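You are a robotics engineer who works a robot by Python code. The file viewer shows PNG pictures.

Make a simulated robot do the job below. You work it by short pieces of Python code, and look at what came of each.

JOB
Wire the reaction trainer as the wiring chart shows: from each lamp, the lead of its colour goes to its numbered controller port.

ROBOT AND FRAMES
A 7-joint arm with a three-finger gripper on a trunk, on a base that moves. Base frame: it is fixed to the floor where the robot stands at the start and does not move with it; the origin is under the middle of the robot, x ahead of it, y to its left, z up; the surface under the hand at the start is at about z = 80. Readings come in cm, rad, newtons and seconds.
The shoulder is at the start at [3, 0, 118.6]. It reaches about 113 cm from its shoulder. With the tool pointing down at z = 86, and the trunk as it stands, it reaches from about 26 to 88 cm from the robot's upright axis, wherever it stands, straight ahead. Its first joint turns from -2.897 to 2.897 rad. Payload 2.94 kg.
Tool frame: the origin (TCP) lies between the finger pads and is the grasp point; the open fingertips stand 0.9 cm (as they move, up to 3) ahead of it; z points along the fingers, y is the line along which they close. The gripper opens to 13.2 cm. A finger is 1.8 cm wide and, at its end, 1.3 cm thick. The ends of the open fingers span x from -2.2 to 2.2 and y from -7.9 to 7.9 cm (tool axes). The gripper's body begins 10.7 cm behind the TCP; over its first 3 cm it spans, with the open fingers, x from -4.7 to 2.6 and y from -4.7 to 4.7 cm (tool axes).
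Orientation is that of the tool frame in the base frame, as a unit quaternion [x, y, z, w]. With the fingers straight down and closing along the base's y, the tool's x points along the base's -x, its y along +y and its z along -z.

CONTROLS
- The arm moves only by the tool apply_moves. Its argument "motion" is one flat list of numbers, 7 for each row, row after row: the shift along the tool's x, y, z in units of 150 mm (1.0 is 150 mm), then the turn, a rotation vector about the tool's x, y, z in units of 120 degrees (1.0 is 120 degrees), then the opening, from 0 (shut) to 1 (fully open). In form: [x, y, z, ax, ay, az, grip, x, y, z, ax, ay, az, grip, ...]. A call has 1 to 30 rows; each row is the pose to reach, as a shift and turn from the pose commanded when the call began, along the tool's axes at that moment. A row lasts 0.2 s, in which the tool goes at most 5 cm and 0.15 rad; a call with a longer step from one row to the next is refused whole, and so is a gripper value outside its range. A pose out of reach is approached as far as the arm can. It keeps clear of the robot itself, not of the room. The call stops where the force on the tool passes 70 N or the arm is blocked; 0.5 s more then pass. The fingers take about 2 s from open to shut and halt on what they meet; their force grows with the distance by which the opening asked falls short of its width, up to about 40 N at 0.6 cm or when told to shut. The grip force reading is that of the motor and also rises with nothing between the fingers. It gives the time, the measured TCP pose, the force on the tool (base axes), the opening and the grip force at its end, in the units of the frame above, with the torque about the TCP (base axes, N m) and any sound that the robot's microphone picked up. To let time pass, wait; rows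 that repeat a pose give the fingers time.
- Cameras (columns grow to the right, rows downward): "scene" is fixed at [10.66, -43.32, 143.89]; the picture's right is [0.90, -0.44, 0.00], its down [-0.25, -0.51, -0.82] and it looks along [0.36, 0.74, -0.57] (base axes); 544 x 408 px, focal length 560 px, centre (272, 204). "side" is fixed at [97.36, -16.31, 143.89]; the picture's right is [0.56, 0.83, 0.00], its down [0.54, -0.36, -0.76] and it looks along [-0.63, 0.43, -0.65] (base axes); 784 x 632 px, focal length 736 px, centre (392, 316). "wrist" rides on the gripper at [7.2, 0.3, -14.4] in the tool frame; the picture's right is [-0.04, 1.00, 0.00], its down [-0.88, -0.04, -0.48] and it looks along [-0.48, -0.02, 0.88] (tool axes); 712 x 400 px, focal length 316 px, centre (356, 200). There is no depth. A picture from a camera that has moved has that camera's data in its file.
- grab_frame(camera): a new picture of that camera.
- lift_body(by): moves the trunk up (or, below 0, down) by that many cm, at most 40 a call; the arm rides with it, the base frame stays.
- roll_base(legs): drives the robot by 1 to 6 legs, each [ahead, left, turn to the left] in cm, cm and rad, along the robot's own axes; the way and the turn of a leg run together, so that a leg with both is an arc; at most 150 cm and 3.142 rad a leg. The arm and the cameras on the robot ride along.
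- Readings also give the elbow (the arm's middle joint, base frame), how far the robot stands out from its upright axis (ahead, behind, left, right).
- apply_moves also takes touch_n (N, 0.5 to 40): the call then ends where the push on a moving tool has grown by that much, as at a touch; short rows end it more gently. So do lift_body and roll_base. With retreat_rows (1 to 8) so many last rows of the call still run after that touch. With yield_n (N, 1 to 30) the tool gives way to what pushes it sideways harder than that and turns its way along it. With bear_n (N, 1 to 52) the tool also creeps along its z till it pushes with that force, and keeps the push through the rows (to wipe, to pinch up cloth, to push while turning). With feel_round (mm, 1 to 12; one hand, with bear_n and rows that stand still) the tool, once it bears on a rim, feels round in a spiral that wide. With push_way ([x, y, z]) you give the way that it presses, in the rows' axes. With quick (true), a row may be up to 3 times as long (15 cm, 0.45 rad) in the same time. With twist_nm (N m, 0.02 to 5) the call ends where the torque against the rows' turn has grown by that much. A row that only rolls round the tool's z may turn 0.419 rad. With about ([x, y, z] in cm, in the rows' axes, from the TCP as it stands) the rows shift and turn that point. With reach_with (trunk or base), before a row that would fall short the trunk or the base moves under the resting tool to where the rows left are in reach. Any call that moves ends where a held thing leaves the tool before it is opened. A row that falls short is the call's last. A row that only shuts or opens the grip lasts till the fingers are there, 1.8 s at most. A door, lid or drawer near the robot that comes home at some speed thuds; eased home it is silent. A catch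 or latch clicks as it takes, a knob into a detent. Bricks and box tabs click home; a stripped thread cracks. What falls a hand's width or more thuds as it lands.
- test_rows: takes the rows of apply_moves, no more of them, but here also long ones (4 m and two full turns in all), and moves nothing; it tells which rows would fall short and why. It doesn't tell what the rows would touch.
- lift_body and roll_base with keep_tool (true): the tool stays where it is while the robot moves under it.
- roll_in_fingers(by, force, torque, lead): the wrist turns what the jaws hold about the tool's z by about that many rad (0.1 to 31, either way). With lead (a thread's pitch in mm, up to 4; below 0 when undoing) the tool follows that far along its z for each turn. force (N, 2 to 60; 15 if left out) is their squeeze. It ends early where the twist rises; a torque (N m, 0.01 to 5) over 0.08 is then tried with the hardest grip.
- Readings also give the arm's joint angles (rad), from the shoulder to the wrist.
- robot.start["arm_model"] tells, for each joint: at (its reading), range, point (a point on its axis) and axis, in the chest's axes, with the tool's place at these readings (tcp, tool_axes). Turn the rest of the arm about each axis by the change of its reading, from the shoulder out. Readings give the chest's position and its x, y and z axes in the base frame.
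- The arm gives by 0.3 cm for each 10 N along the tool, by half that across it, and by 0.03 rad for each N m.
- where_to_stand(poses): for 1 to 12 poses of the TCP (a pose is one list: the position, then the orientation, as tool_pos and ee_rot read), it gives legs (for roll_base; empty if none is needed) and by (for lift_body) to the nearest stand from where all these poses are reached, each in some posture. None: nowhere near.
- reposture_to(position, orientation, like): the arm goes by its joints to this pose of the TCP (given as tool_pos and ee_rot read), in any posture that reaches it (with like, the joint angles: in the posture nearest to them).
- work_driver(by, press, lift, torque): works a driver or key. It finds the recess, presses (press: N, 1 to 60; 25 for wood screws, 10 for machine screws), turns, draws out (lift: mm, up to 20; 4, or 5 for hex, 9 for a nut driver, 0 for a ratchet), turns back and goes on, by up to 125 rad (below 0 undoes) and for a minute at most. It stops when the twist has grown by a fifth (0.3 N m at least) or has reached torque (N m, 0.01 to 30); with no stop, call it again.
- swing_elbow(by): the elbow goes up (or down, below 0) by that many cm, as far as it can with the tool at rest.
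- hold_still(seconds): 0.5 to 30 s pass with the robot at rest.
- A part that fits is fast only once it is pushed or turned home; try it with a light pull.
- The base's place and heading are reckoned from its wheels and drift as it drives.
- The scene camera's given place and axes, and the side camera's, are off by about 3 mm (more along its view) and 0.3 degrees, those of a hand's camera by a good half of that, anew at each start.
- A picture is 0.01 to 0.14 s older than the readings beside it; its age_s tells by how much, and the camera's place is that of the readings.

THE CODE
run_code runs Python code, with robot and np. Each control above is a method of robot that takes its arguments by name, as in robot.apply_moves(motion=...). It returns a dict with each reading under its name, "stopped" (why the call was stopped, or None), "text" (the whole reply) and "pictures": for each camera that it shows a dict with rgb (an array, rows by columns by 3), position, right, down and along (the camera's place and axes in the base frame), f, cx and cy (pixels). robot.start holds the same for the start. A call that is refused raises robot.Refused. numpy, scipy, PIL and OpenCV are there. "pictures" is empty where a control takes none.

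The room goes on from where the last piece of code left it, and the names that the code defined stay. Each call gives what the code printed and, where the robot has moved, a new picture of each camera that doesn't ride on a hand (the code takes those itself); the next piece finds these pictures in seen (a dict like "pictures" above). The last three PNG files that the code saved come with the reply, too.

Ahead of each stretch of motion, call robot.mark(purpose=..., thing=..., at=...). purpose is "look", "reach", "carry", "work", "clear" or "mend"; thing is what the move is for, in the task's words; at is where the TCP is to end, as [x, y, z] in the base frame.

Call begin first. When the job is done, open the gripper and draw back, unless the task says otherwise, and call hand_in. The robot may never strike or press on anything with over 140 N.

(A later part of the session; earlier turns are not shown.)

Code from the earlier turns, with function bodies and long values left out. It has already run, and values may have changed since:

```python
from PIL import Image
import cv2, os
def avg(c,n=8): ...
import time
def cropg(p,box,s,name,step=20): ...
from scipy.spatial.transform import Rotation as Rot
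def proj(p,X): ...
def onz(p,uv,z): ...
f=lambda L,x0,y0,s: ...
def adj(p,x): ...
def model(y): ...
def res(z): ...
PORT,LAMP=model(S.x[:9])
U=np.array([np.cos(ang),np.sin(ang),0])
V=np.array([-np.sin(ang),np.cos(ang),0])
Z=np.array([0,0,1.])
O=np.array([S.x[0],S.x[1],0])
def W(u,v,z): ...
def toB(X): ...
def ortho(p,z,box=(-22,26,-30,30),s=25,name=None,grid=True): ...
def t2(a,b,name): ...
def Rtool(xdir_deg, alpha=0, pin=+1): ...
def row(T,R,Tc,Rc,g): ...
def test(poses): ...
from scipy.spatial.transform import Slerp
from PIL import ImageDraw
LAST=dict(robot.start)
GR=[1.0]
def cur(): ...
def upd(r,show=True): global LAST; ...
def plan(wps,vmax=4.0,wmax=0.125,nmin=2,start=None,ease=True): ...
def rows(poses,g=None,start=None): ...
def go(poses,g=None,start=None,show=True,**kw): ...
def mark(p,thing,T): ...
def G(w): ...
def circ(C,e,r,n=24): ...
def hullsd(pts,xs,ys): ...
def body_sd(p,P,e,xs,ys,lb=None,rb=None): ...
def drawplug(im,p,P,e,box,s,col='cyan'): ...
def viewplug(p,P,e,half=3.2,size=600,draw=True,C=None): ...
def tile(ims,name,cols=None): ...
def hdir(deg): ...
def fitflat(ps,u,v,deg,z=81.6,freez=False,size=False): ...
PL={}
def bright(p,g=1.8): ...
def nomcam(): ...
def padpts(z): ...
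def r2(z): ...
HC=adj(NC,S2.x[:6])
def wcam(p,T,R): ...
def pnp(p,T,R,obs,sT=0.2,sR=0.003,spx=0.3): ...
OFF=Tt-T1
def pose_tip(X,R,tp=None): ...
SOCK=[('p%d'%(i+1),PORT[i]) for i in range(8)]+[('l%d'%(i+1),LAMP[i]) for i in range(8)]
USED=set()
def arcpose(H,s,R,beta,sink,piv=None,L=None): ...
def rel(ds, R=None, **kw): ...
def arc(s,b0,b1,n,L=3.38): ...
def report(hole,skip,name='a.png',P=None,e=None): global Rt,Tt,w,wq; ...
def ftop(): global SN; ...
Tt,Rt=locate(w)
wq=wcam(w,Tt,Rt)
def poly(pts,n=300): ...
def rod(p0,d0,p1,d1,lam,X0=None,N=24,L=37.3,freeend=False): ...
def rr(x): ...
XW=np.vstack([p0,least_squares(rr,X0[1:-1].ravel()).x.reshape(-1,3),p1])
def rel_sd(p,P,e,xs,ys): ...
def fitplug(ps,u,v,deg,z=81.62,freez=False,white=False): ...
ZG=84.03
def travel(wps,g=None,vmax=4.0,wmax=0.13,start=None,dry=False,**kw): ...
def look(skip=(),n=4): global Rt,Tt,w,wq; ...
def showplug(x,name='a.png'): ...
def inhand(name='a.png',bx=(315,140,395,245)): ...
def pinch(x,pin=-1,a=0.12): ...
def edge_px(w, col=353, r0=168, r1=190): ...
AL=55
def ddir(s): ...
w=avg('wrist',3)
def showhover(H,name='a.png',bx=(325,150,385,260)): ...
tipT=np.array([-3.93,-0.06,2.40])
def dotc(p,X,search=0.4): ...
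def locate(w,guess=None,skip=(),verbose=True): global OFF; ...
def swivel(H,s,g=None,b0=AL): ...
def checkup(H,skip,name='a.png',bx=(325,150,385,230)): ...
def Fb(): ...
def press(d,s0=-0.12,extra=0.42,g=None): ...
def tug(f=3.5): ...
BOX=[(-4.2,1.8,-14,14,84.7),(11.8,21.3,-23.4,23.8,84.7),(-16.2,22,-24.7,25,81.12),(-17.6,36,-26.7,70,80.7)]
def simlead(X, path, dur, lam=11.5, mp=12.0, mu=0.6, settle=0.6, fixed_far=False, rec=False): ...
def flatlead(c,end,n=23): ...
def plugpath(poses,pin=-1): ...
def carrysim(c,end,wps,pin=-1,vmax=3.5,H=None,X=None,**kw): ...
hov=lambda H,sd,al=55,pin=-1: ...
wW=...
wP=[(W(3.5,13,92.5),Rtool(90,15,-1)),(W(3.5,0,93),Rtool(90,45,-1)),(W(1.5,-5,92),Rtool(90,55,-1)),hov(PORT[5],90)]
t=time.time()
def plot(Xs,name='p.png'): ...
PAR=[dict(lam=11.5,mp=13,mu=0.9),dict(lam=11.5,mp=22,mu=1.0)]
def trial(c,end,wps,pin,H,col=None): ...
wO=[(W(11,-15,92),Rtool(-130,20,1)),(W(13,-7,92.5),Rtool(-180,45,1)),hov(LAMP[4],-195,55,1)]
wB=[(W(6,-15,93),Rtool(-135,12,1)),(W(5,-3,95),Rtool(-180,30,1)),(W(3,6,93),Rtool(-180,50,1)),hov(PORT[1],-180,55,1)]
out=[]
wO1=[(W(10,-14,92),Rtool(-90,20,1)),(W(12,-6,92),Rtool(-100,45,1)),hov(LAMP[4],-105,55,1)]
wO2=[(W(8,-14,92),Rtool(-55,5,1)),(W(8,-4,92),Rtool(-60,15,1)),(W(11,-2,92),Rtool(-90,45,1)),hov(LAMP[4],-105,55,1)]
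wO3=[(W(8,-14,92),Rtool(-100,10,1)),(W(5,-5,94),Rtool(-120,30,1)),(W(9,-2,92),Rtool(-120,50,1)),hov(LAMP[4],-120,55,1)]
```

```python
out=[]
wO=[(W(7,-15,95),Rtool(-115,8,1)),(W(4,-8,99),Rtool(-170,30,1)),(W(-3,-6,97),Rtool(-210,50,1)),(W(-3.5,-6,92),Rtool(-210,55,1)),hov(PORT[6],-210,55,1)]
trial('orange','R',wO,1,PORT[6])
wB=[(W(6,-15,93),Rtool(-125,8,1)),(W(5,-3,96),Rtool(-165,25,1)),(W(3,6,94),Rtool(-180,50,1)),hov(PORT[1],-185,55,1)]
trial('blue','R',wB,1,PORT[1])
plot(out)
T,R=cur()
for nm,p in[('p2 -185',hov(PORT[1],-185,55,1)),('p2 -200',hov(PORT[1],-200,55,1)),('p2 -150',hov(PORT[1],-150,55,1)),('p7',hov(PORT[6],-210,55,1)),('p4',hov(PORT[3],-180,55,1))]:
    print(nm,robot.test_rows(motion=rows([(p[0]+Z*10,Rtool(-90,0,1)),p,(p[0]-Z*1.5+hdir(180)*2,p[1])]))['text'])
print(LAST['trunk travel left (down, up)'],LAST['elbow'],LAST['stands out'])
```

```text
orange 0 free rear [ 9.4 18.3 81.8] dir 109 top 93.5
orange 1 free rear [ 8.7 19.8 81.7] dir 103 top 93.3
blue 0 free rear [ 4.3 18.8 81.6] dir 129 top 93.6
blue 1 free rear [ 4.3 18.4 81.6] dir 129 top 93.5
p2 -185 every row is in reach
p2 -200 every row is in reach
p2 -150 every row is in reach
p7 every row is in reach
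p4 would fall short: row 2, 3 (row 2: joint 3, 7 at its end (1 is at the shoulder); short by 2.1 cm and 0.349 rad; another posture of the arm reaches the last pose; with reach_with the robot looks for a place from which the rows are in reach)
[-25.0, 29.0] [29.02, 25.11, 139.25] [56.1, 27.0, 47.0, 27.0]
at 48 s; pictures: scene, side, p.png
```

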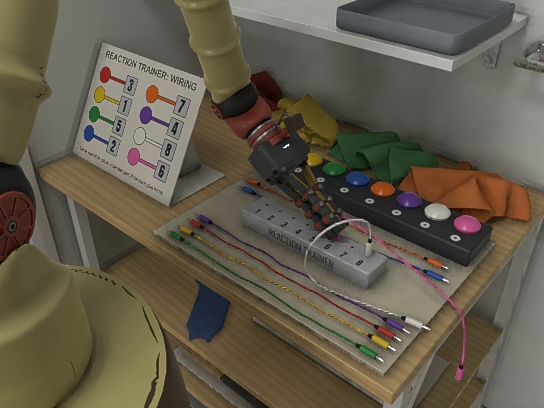

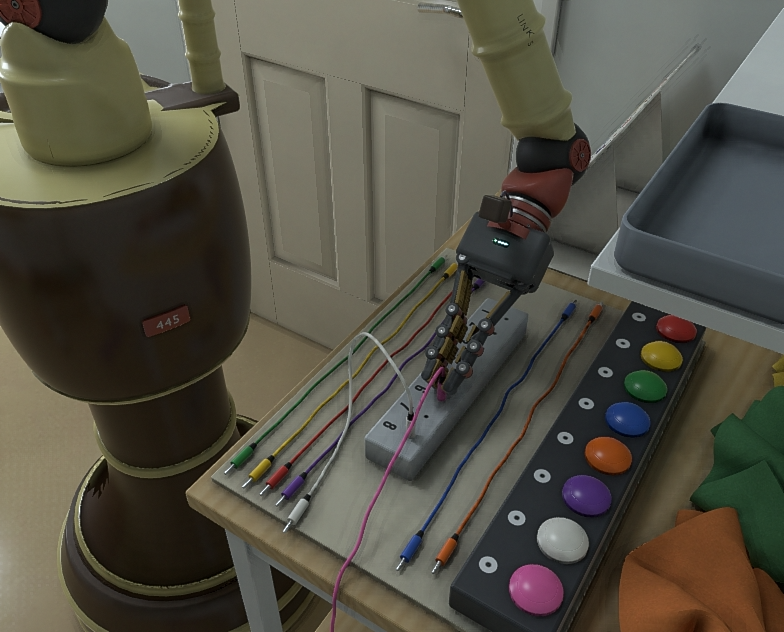

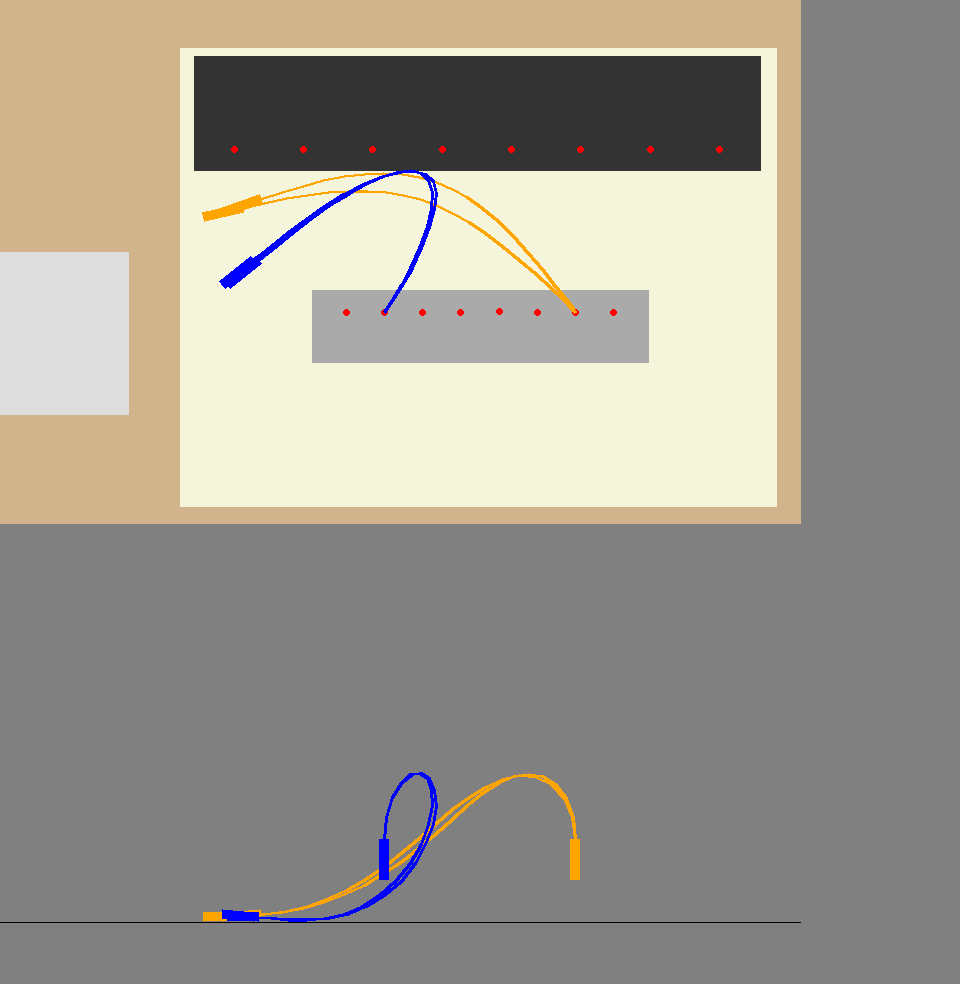

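```python
USED.add('p6')
def refit(c,end,guess=None):
    g=PL[c,end][:3] if guess is None else guess
    PL[c,end]=fitplug([SN['side'],SN['scene']],*g,white=c=='white');print(c,end,PL[c,end]);return PL[c,end]
xb=refit('blue','R',(6.1,-19.2,-88));refit('orange','R');print(fitplug([SN['side']],4.7,19,92))
def hoverpose(x,pin,h=3.1,a=0.12):
    T=W(x[0],x[1],ZG+h)-hdir(x[2])*a;return (T,Rtool(x[2],0,pin))
def letgo(thing,wps,g=1.8,back=4.5,purpose=None):
    T,R=cur();T=T+OFF;F=Fb();T=T-Z*0.028*F[2]*1.0   # commanded pose under the light pull
    rest=cur()[0]+OFF
    ps=[(rest,R)]*3+plan([(rest-R[:,2]*back,R)]+wps,4.0,0.13,start=(rest,R));print(len(ps))
    t=robot.test_rows(motion=rows(ps,G(g),(T,R)))['text'];print(t)
    if not t.startswith('every'): return
    k=min(len(ps),7)
    mark('clear',thing,ps[k-1][0]);return ps,(T,R)
hp=hoverpose(xb,1)
T,R=cur();T=T+OFF
ps,st_=letgo('pink plug in port 6',[(W(2,2,98),Rtool(90,35,-1)),(W(6,-12,98),Rtool(90,8,-1)),(hp[0]+Z*4,hp[1]),hp])
r=go(ps[:7],G(1.8),start=st_,show=False)
mark('reach','blue lead, right plug',hp[0]-Z*3.1)
r=go(ps[7:],start=ps[6])
look();x=fitplug([wq],*xb[:3]);print(x);showplug(x)
ftop();cropg(bright(w,1.3),(0,0,712,400),2,'b.png',20)
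```

```text
blue R [  5.909 -19.223 -87.436  81.62 ]
orange R [  8.891 -17.668 -87.971  81.62 ]
[ 4.789 19.158 91.18  81.62 ]
17
every row is in reach
t 52.9 TCP(b) [  5.947 -18.845  87.17 ] F(b) [0.8   0.096 0.6  ] M [0.04, -0.02, -0.01] open 1.76 gf 0.0 q [-0.138, 0.569, 0.49, 1.431, 0.005, 0.639, -1.887] stop None
    joints allow a turn about the tool's z of: [4.887, -1.047]
loc ['l7', 'l8'] dx [-0.     0.038  0.049 -0.    -0.     0.002] res 0.16 TCP [  6.055 -18.917  87.371] off(b) [ 0.109 -0.072  0.201]
[  5.889 -19.246 -87.276  81.62 ]
at 53 s; pictures: scene, side, a.png, b.png
```

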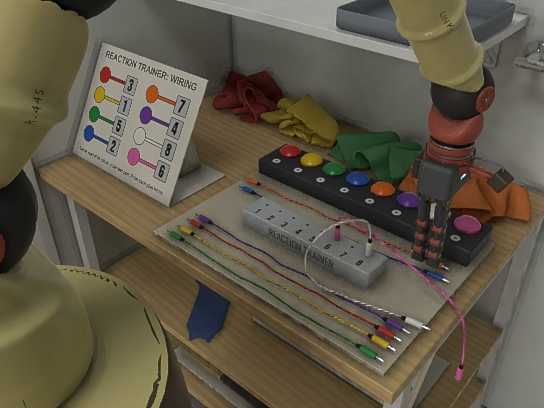

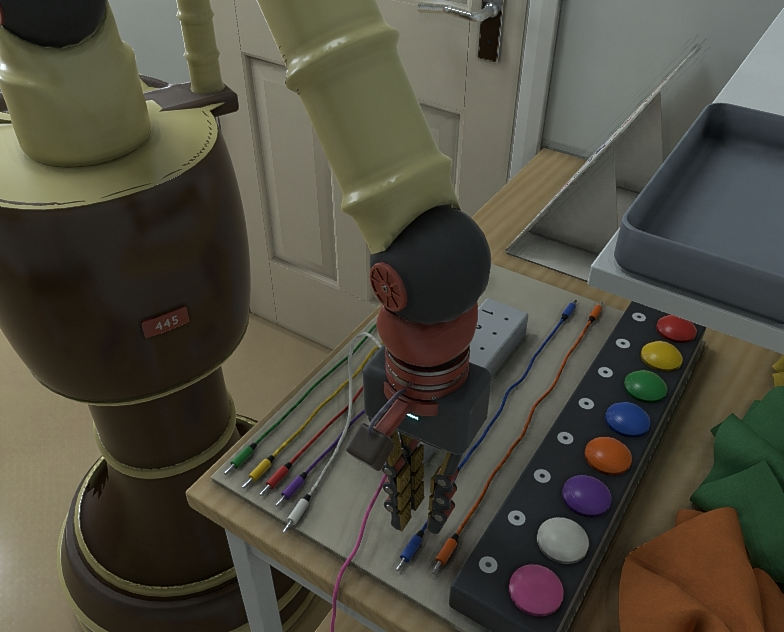

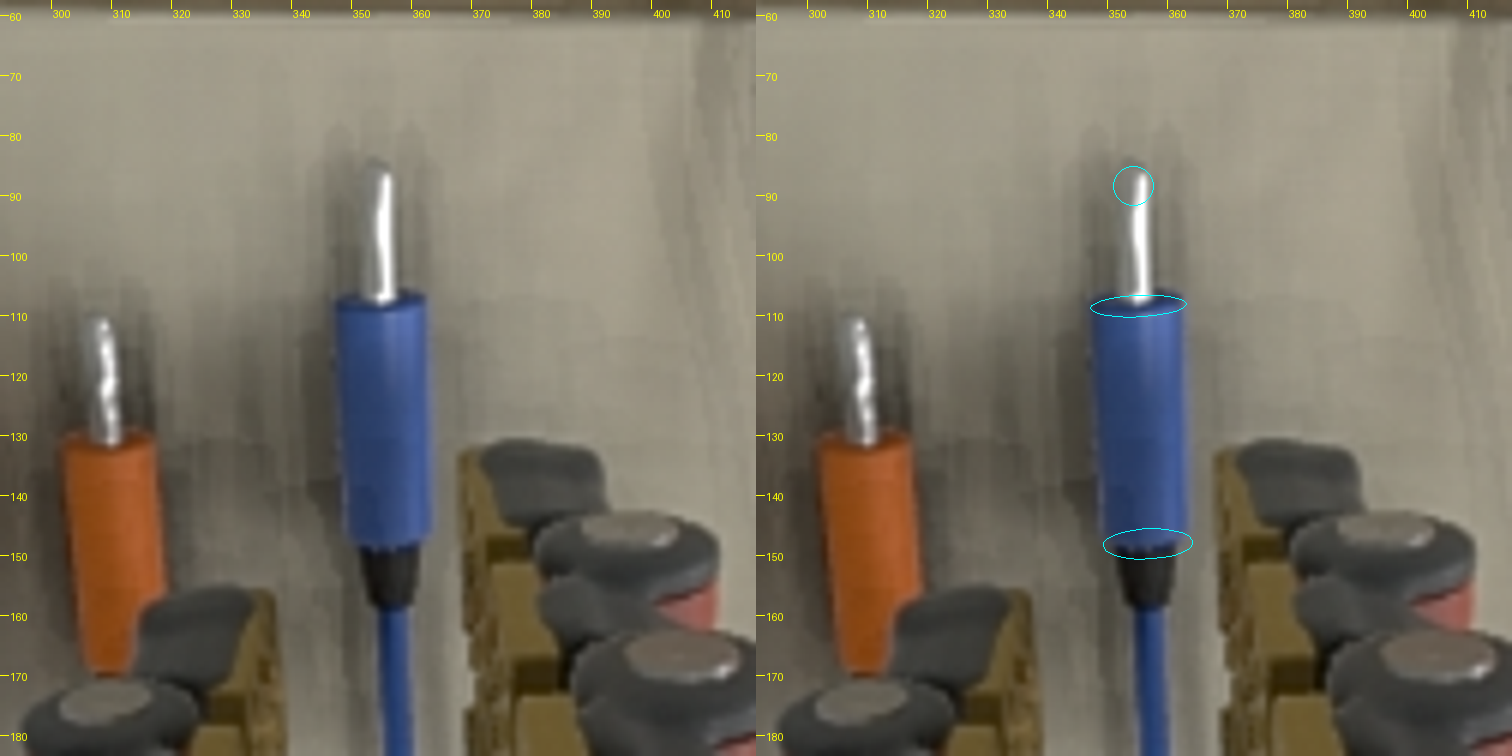

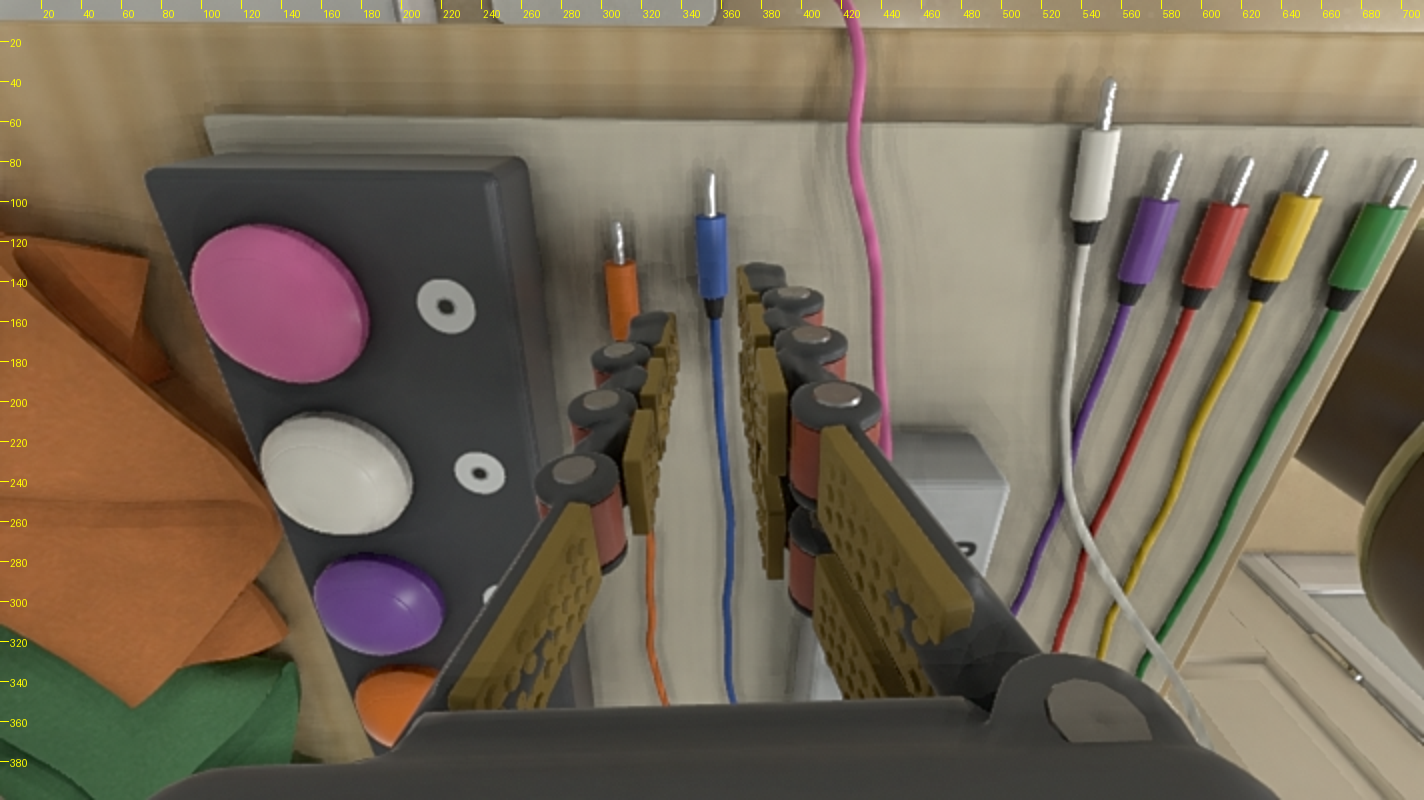

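```python
GP=0.6
def grab(x,pin,a=0.12,pre=None,gopen=None,name='a.png'):
    global tipT
    R=Rtool(x[2],0,pin);T=W(x[0],x[1],ZG)-hdir(x[2])*a;h=Tt[2]-ZG;g0=GR[0] if gopen is None else G(gopen)
    ps=pre or [(T+Z*h*0.72,R),(T+Z*h*0.38,R),(T+Z*0.4,R)]
    ps=ps+[(T+Z*0.03,R)];n=len(ps)
    ps+=[(T-Z*0.04,R),(T-Z*0.1,R),(T-Z*0.11,R),(T-Z*0.11,R)]
    r=go(ps,[g0]*n+[G(GP)]*4,start=(Tt,Rt))
    return r
def measure_inhand(pin,white=False,name='a.png'):
    # plug lies along the tool's x, 2.4 cm ahead of the TCP: fit only its place along x
    global tipT,w
    w=avg('wrist',4);q=dict(w);q.update({k:HC[k] for k in('position','right','down','along')})
    col=353;g=w['f32'][150:200,col-2:col+3].max(2).mean(1)
    if pin<0:
        a=0.12+(edge_px(w)-177.3)*0.063
    else:
        r0=160;g=w['f32'][r0:186,col-2:col+3].max(2).mean(1);i0=g.argmin();th=(g[i0]+np.median(g[:5]))/2
        i=i0-np.argmax(g[:i0+1][::-1]>th);ed=r0+i+(g[i]-th)/(g[i]-g[i+1])
        a=onz(q,(col,ed),2.4-0.45)[0];print('edge',ed)
    tipT=np.array([pin*(a+3.8),-0.06,2.4]);print('a',a,'tipT',tipT)
    bx=(325,150,385,245) if pin<0 else (322,95,382,195)
    im=cropg(bright(w,1.3),bx,10,None,10);im2=im.copy();drawplug(im2,q,np.array([pin*a,-0.01,2.4]),np.array([pin,-0.013,0]),bx,10);tile([im,im2],name)
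r=grab(x,1);measure_inhand(1)
PL['blue','R']=x;PL['blue','L']=np.array([4.79,19.16,91.2,81.62])
out=[]
wB=[(W(6,-15,93),Rtool(-120,8,1)),(W(5,-3,96.5),Rtool(-150,25,1)),(W(3,7,94),Rtool(-155,50,1)),hov(PORT[1],-155,55,1)]
trial('blue','R',wB,1,PORT[1]);plot(out)
```

```text
t 55.7 TCP(b) [  5.708 -19.179  83.74 ] F(b) [0.209 0.238 1.3  ] M [-0.03, 0.03, -0.05] open 0.98 gf 26.3 q [-0.134, 0.625, 0.506, 1.403, -0.002, 0.602, -1.88] stop None
    joints allow a turn about the tool's z of: [4.887, -1.047]
edge 175.33703699707985
a 0.057543992251454235 tipT [ 3.858 -0.06   2.4  ]
blue 0 free rear [ 4.5 19.4 81.6] dir 127 top 93.5
blue 1 free rear [ 4.9 18.7 81.6] dir 126 top 93.4
at 56 s; pictures: scene, side, a.png, p.png
```

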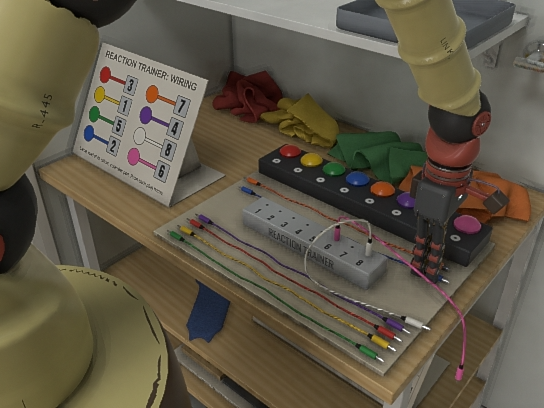

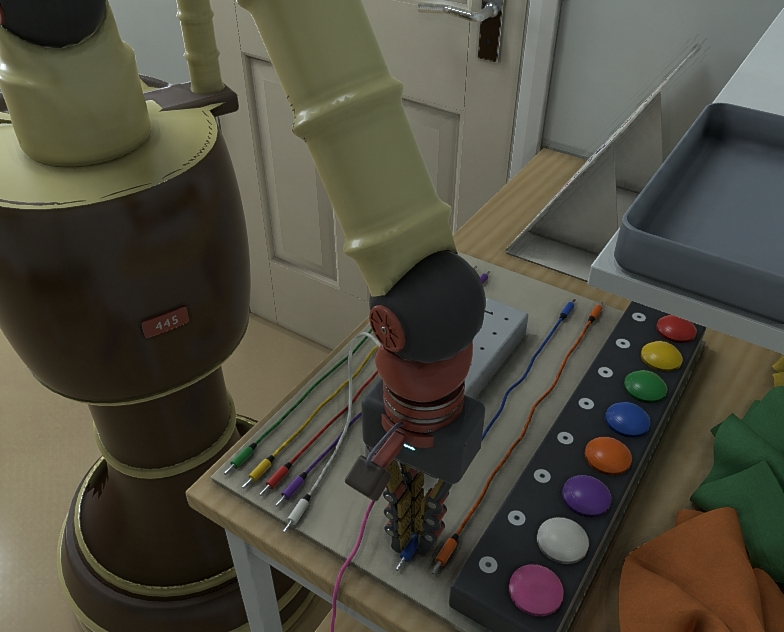

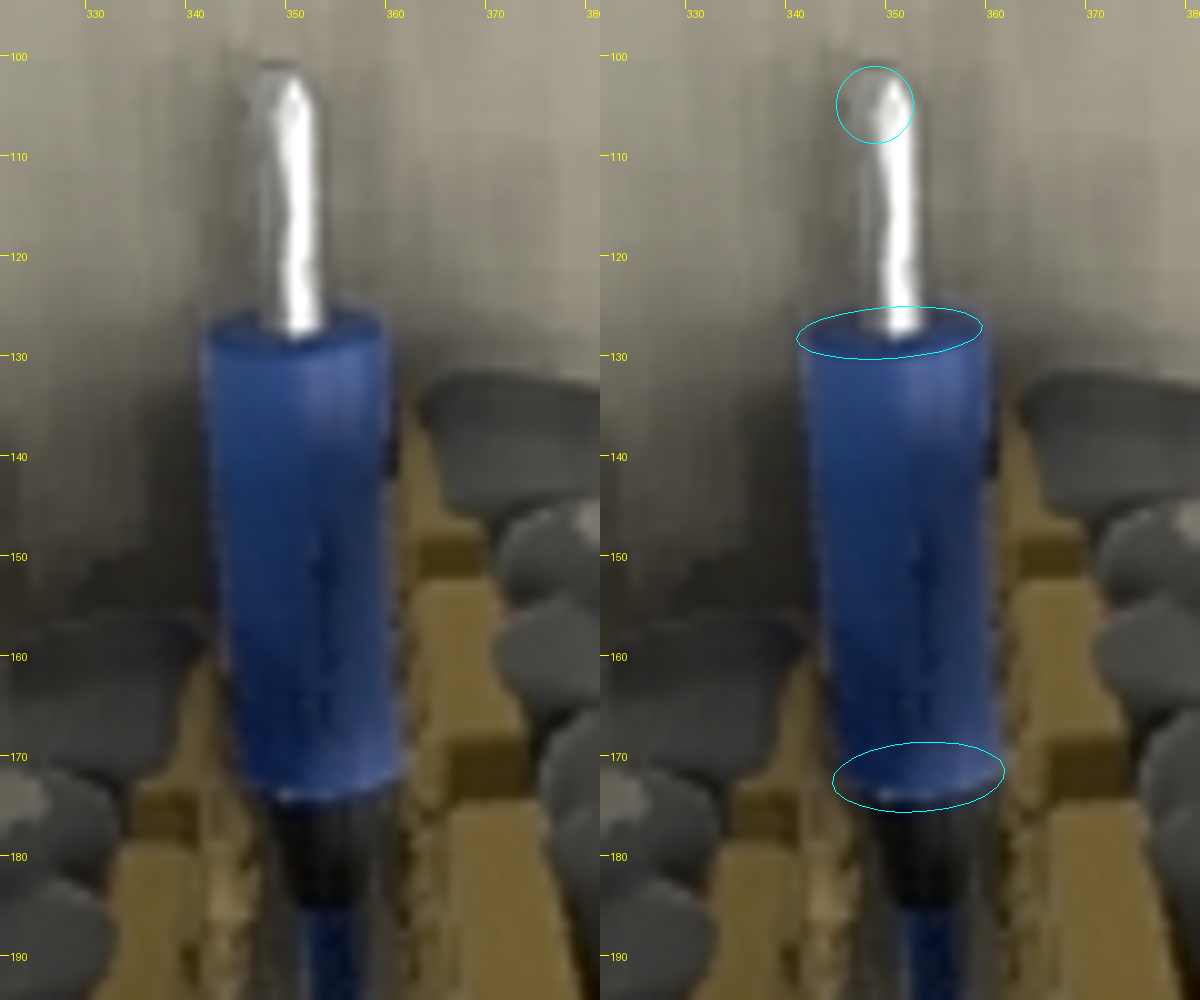

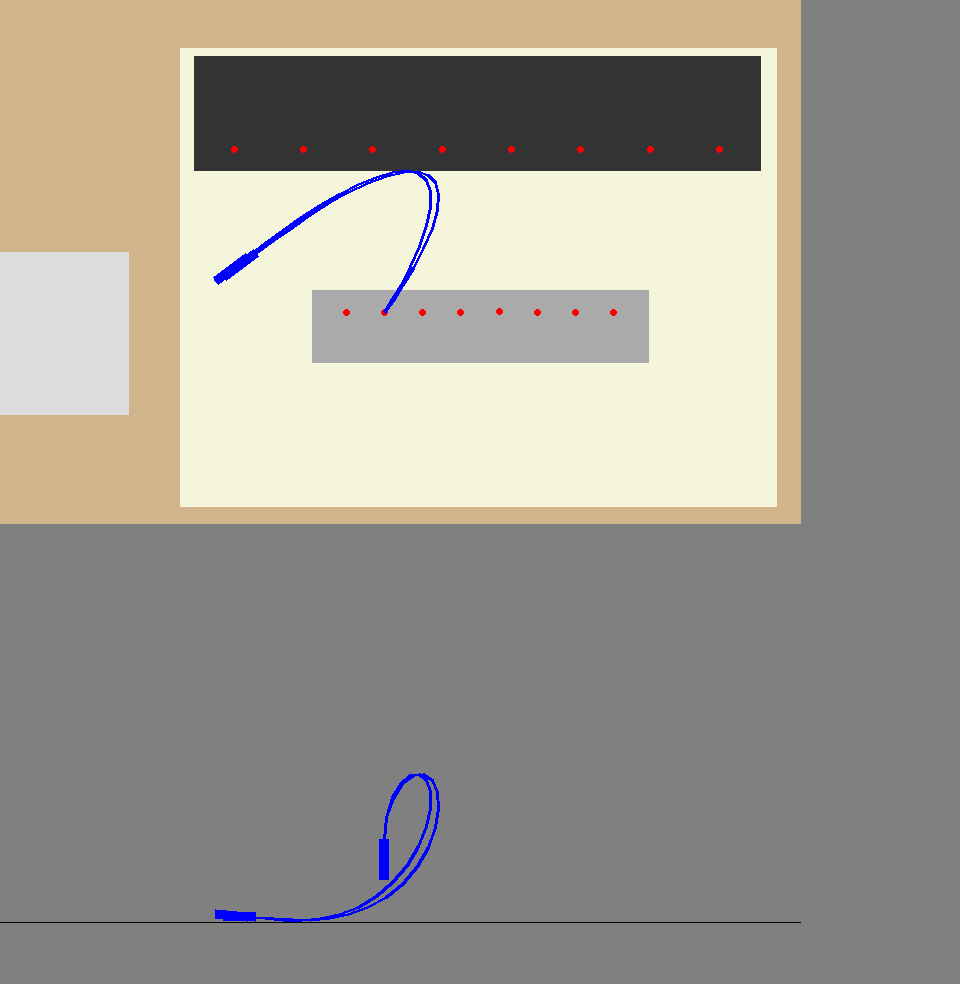

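```python
HB={'fing':(-2.2,2.2,-2.3,2.3,-4.5,2.9),'prox':(-2.2,2.2,-4.2,4.2,-10.7,-4.5),'body':(-4.7,2.6,-4.7,4.7,-17,-10.7),'cam':(2.6,9,-1.2,1.8,-18,-13),'wrist':(-3.8,3.8,-3.8,3.8,-24,-17)}
CAB={'white':toB(XW),'pink':poly([(0,-4.8,85),(0,-4.8,88),(0.1,-6,91),(0.5,-10,92),(1,-16,89),(1.5,-22,85),(2,-27,81),(2,-30,74)],30)}
g_=np.mgrid[0:1:40j,0:1:24j].reshape(2,-1).T
STAT={'shelf':np.vstack([np.c_[np.full(len(g_),15.1),-13.1+g_[:,0]*60,112.3+g_[:,1]*6],np.c_[15.1+g_[:,1]*20,-13.1+g_[:,0]*60,np.full(len(g_),112.3)],np.c_[15.1+g_[:,0]*20,np.full(len(g_),-13.1),112.3+g_[:,1]*6]]),
 'chart':np.c_[-8.6+g_[:,0]*12.8,29.3+g_[:,1]*24,80.8+g_[:,0]*22.5],
 'panel':np.vstack([np.c_[u0+g_[:,1]*(u1-u0),v0+g_[:,0]*(v1-v0),np.full(len(g_),z)] for u0,u1,v0,v1,z in BOX[:2]]+[np.c_[np.full(40,18.2),np.linspace(-21,21,40),np.full(40,86.3)]])}
def boxd(p,b):
    lo=np.array(b[0::2]);hi=np.array(b[1::2]);q=np.maximum(lo-p,p-hi);return np.linalg.norm(np.maximum(q,0),axis=1)+np.minimum(q.max(1),0)
def clearance(ps,skip=(),show=4.0):
    best={}
    dense=[]
    for a,b in zip(ps[:-1],ps[1:]): dense+=[a,((a[0]+b[0])/2,Slerp([0,1],Rot.from_matrix([a[1],b[1]]))(.5).as_matrix())]
    for i,(T,R) in enumerate(dense+[ps[-1]]):
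        wc=T-R[:,2]*26.8;hd=-wc*[1,1,0];hd/=np.linalg.norm(hd);fa=hd*np.cos(1.1)+Z*np.sin(1.1)
        for n,Pb in {**CAB,**STAT}.items():
            if n in skip: continue
            Pw=O+Pb[:,:1]*U+Pb[:,1:2]*V+Pb[:,2:]*Z;p=(Pw-T)@R
            ds={k:boxd(p,b).min() for k,b in HB.items()}
            t=np.clip((Pw-wc)@fa,0,25);ds['arm']=np.linalg.norm(Pw-wc-t[:,None]*fa,axis=1).min()-4.8
            k=min(ds,key=ds.get)
            if n not in best or ds[k]<best[n][0]: best[n]=(round(float(ds[k]),1),k,i/2)
    print({n:b for n,b in best.items() if b[0]<show})
def carryplan(wps,vmax=3.5):
    T,R=cur();T=T+OFF;return plan([(T+Z*3,R)]+wps,vmax,0.13,start=(T,R)),(T,R)
H=PORT[1];sdeg=-155;s_=hdir(sdeg)
def hovp(H,sdeg,al=AL): return pose_tip(H-ddir(hdir(sdeg))*1.0,Rtool(sdeg,al,np.sign(tipT[0])))
ps,st_=carryplan(wB[:-1]+[hovp(H,sdeg)]);clearance(ps)
t=robot.test_rows(motion=rows(ps,start=st_))['text'];print(len(ps),t)
```

```text
{'white': (3.7, 'fing', 7.0), 'pink': (1.4, 'prox', 0.0), 'panel': (2.0, 'fing', 16.0)}
17 every row is in reach
at 56 s; pictures: scene, side
```

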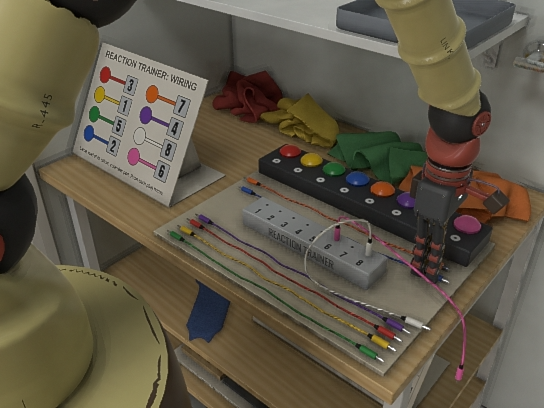

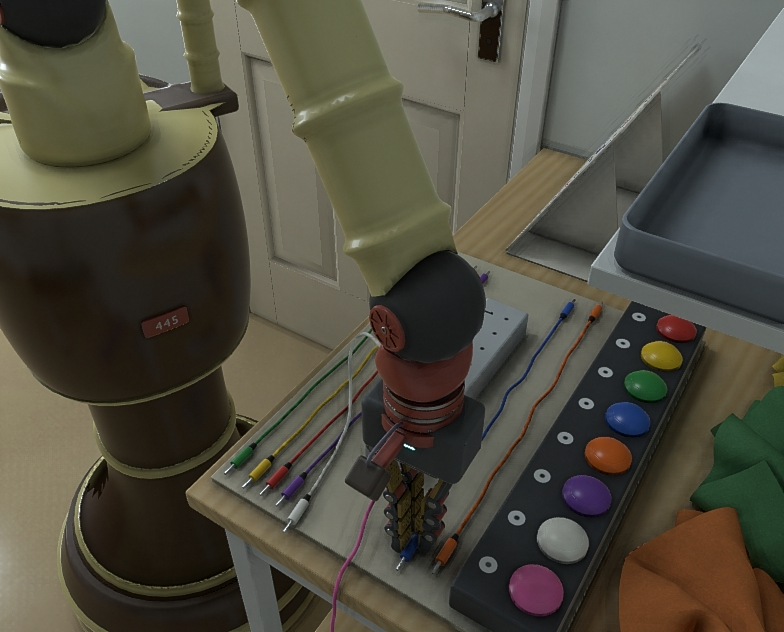

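```python
mark('carry','blue lead, plug for port 2',ps[-1][0])
r=go(ps,start=st_)
look();print('tip-hole',toB(Tt+Rt@tipT)-toB(H))
showhover(H,bx=(322,70,382,190));cropg(bright(w,1.3),(0,0,712,400),2,'b.png',20)
```

```text
t 59.6 TCP(b) [ 0.238  8.45  90.04 ] F(b) [-0.538  0.01   0.3  ] M [-0.01, -0.02, 0.02] open 1.01 gf 27.3 q [-0.447, -0.386, 1.682, 1.424, 2.536, 0.588, -2.848] stop None
    joints allow a turn about the tool's z of: [6.109, -0.175]
loc ['p1', 'p2', 'p3', 'p4', 'p5'] dx [ 0.148 -0.214 -0.065 -0.003 -0.001  0.002] res 0.12 TCP [ 0.4    8.123 90.176] off(b) [ 0.162 -0.327  0.136]
tip-hole [0.185 0.007 0.932]
at 60 s; pictures: scene, side, a.png, b.png
```

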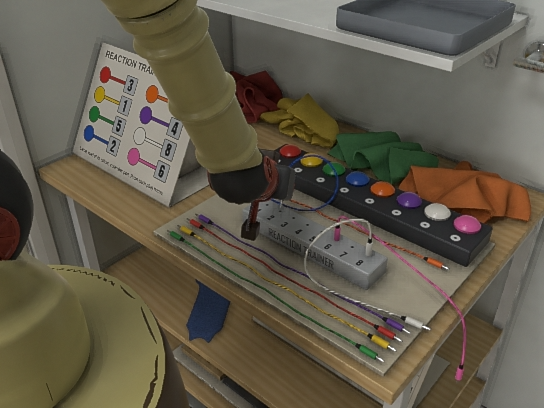

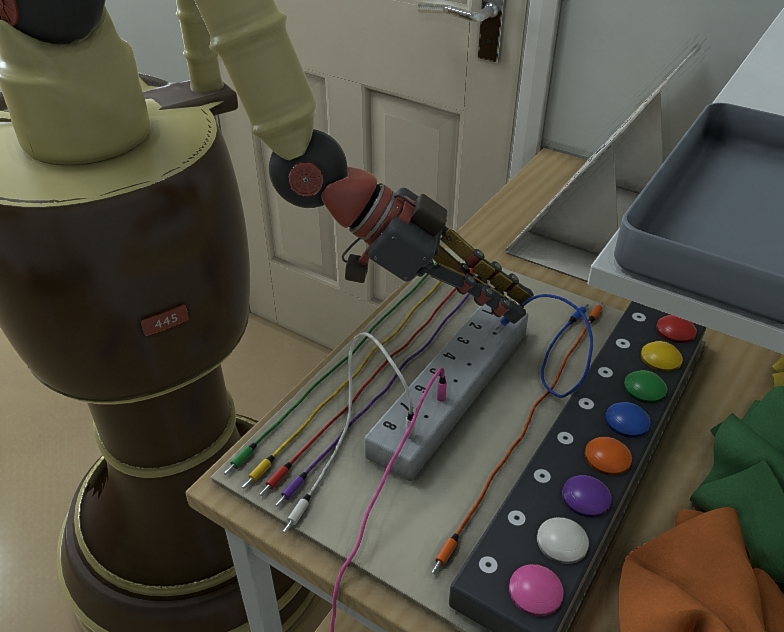

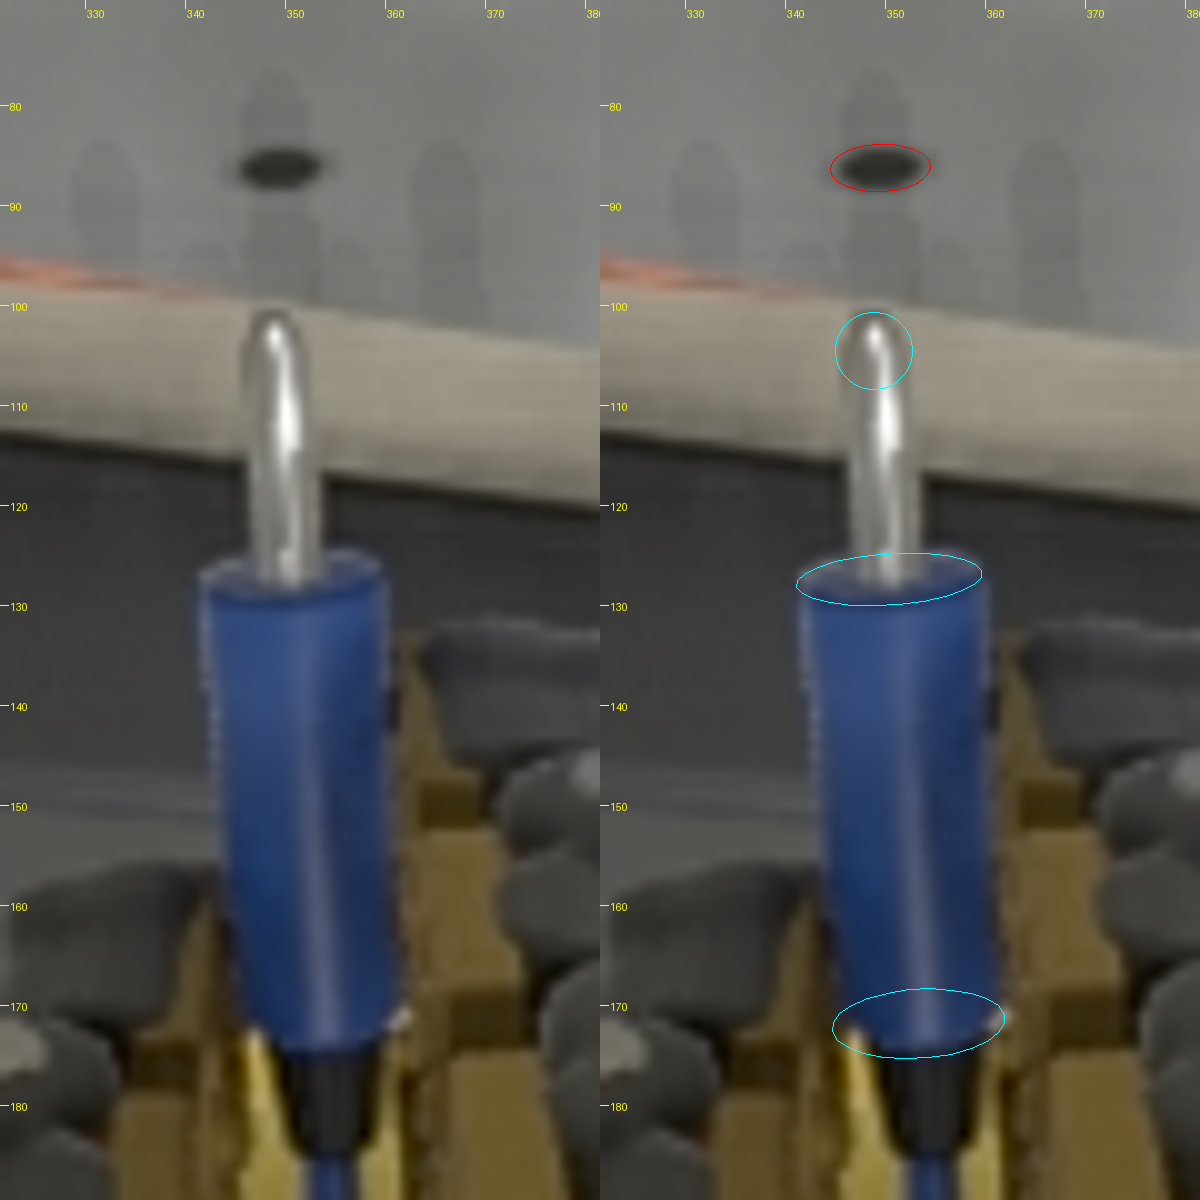

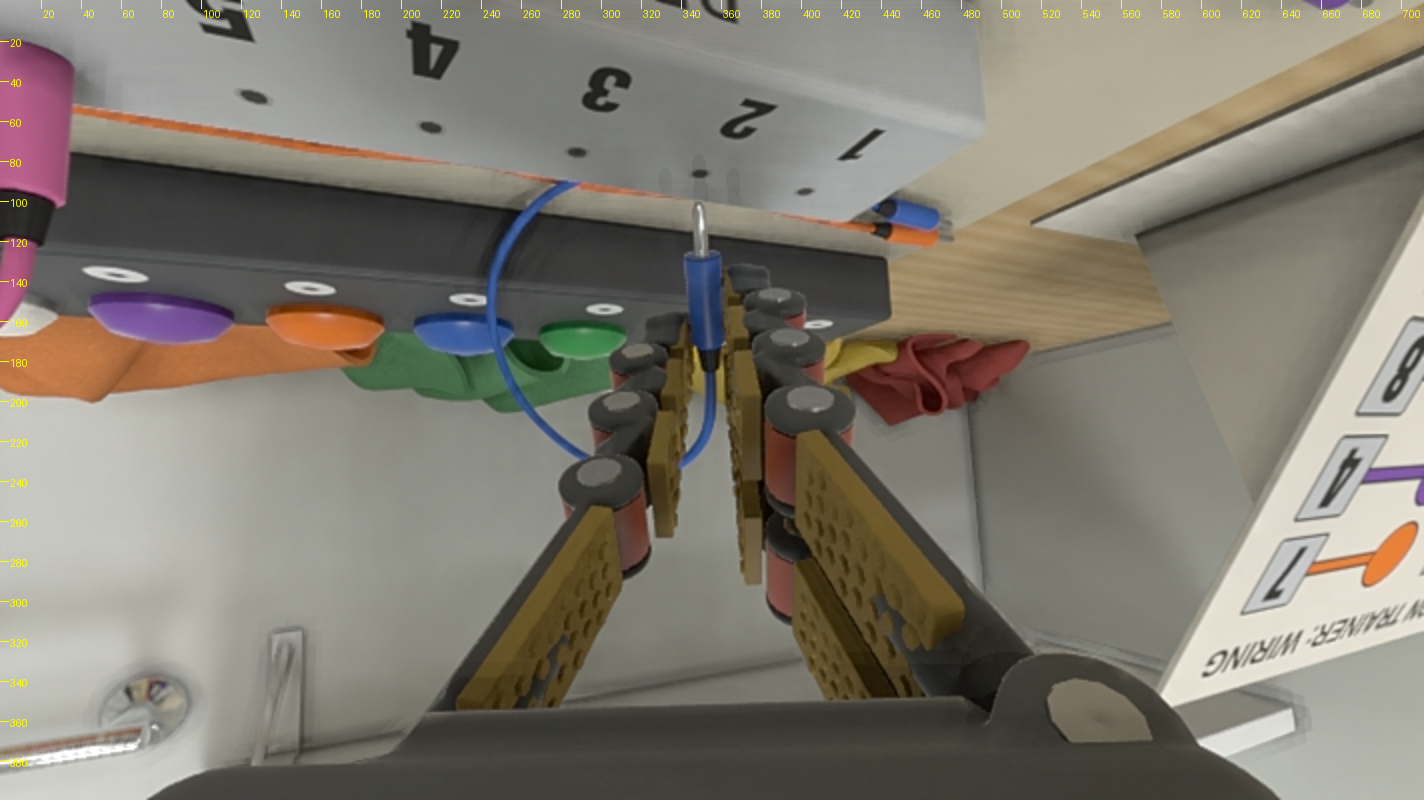

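```python
def swivelposes(H,s,b0=AL):
    sg=np.sign(tipT[0]);piv=np.array([0.5*sg,-0.03,tipT[2]]);L=abs(tipT[0])-0.5;dd=ddir(s)
    tip0=Tt+Rt@tipT
    tips=[(tip0+H-dd*0.5)/2,H-dd*0.45,H-dd*0.15,H+dd*0.08]
    ps=[pose_tip(t,Rt) for t in tips]
    for b in np.r_[b0,np.linspace(b0,88,8)[1:]]:
        r_=L-np.interp(b,[55,64,72,80,88],[0.28,0.38,0.46,0.56,0.72]);a=np.radians(b)
        ps.append((H+r_*(-s*np.cos(a)+Z*np.sin(a))-Rt@piv,Rt))
    return ps
def swivel(H,s,g=None,b0=AL): return go(swivelposes(H,s,b0),g,start=(Tt,Rt),touch_n=25)
ps=swivelposes(H,s_);ps+=[(ps[-1][0]-Z,Rt),(ps[-1][0]-Rt[:,2]*4.5,Rt)]
print(robot.test_rows(motion=rows(ps,start=(Tt,Rt)))['text'])
print(LAST['text'])
```

```text
every row is in reach
clock: 59.6
tool_pos: [49.29, 31.71, 90.04]
ee_rot: [-0.361, 0.811, 0.19, 0.42]
ft_force: [-0.5, -0.2, 0.3]
moment: [-0.01, -0.02, 0.02]
opening: 1.01
grip_force: 27.3
joint angles: [-0.447, -0.386, 1.682, 1.424, 2.536, 0.588, -2.848]
elbow: [15.78, 5.87, 141.36]
joints allow a turn about the tool's z of: [6.109, -0.175]
trunk travel left (down, up): [-25.0, 29.0]
robot x, y, heading: [0.14, -0.12, 0.003]
stands out: [52.5, 27.0, 35.4, 27.0]
chest position: [0.35, 0.24, 118.71]
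chest axes: [[1.0, 0.0, -0.0025], [0.0, 1.0, -0.002], [0.0025, 0.002, 1.0]]
at 60 s; pictures: scene, side
```

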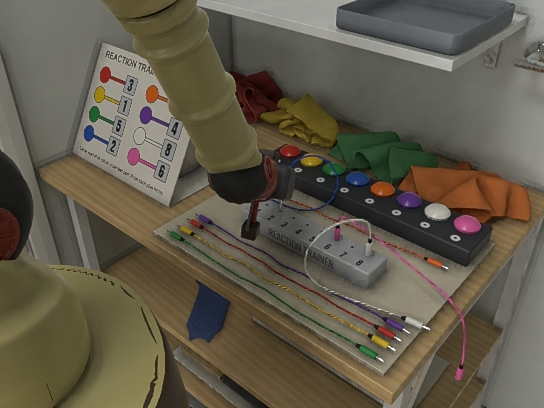

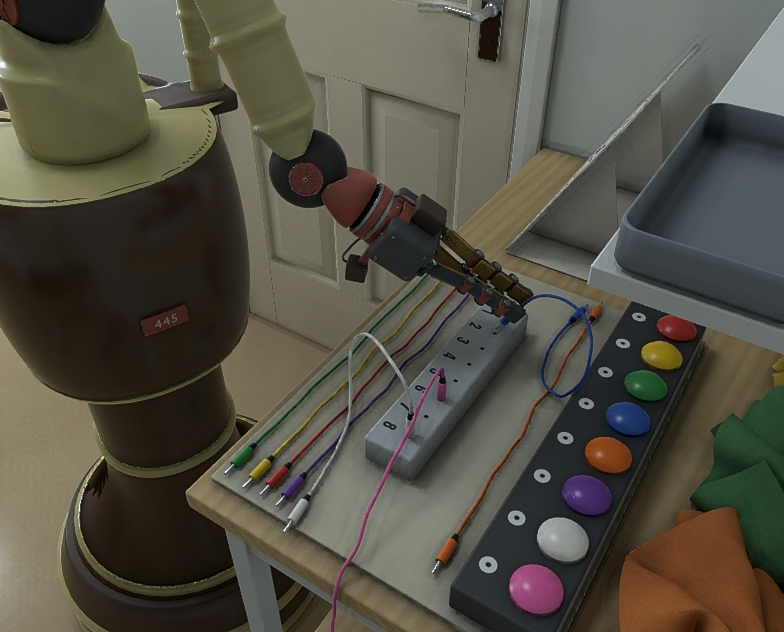

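```python
def checkup(H,skip,name='a.png'):
    look(skip=skip);sg=np.sign(tipT[0]);pv=Tt+Rt@np.array([0.5*sg,-0.03,tipT[2]]);L=abs(tipT[0])-0.5
    bx=(325,150,385,230) if sg<0 else (322,85,382,185)
    d=pv-H;print('pivot-hole s,y,z',round(d@s_,2),round(d@np.cross(Z,s_),2),round(d[2],2),'home z',round(2.0+L-3.38,2))
    im=cropg(bright(w,1.3),bx,10,None,10);im2=im.copy();drawplug(im2,wq,H+Z*(d[2]+3.38-L+0.58),-Z,bx,10);tile([im,im2],name);return d
mark('work','blue plug into port 2',H+Z*3.8+s_*1.7)
r=swivel(H,s_);d=checkup(H,['p2'])
```

```text
t 63.0 TCP(b) [-1.454  7.579 89.01 ] F(b) [3.071 0.333 1.3  ] M [0.13, -0.09, 0.04] open 0.93 gf 27.7 q [-0.422, -0.374, 1.679, 1.471, 2.548, 0.648, -2.892] stop None
    joints allow a turn about the tool's z of: [6.109, 0.0]
loc ['p1', 'p3', 'p4', 'p5'] dx [-0.107  0.055  0.057 -0.003 -0.001  0.002] res 0.18 TCP [-1.369  7.345 89.203] off(b) [ 0.084 -0.234  0.193]
pivot-hole s,y,z -0.19 -0.01 2.72 home z 1.98
at 63 s; pictures: scene, side, a.png
```

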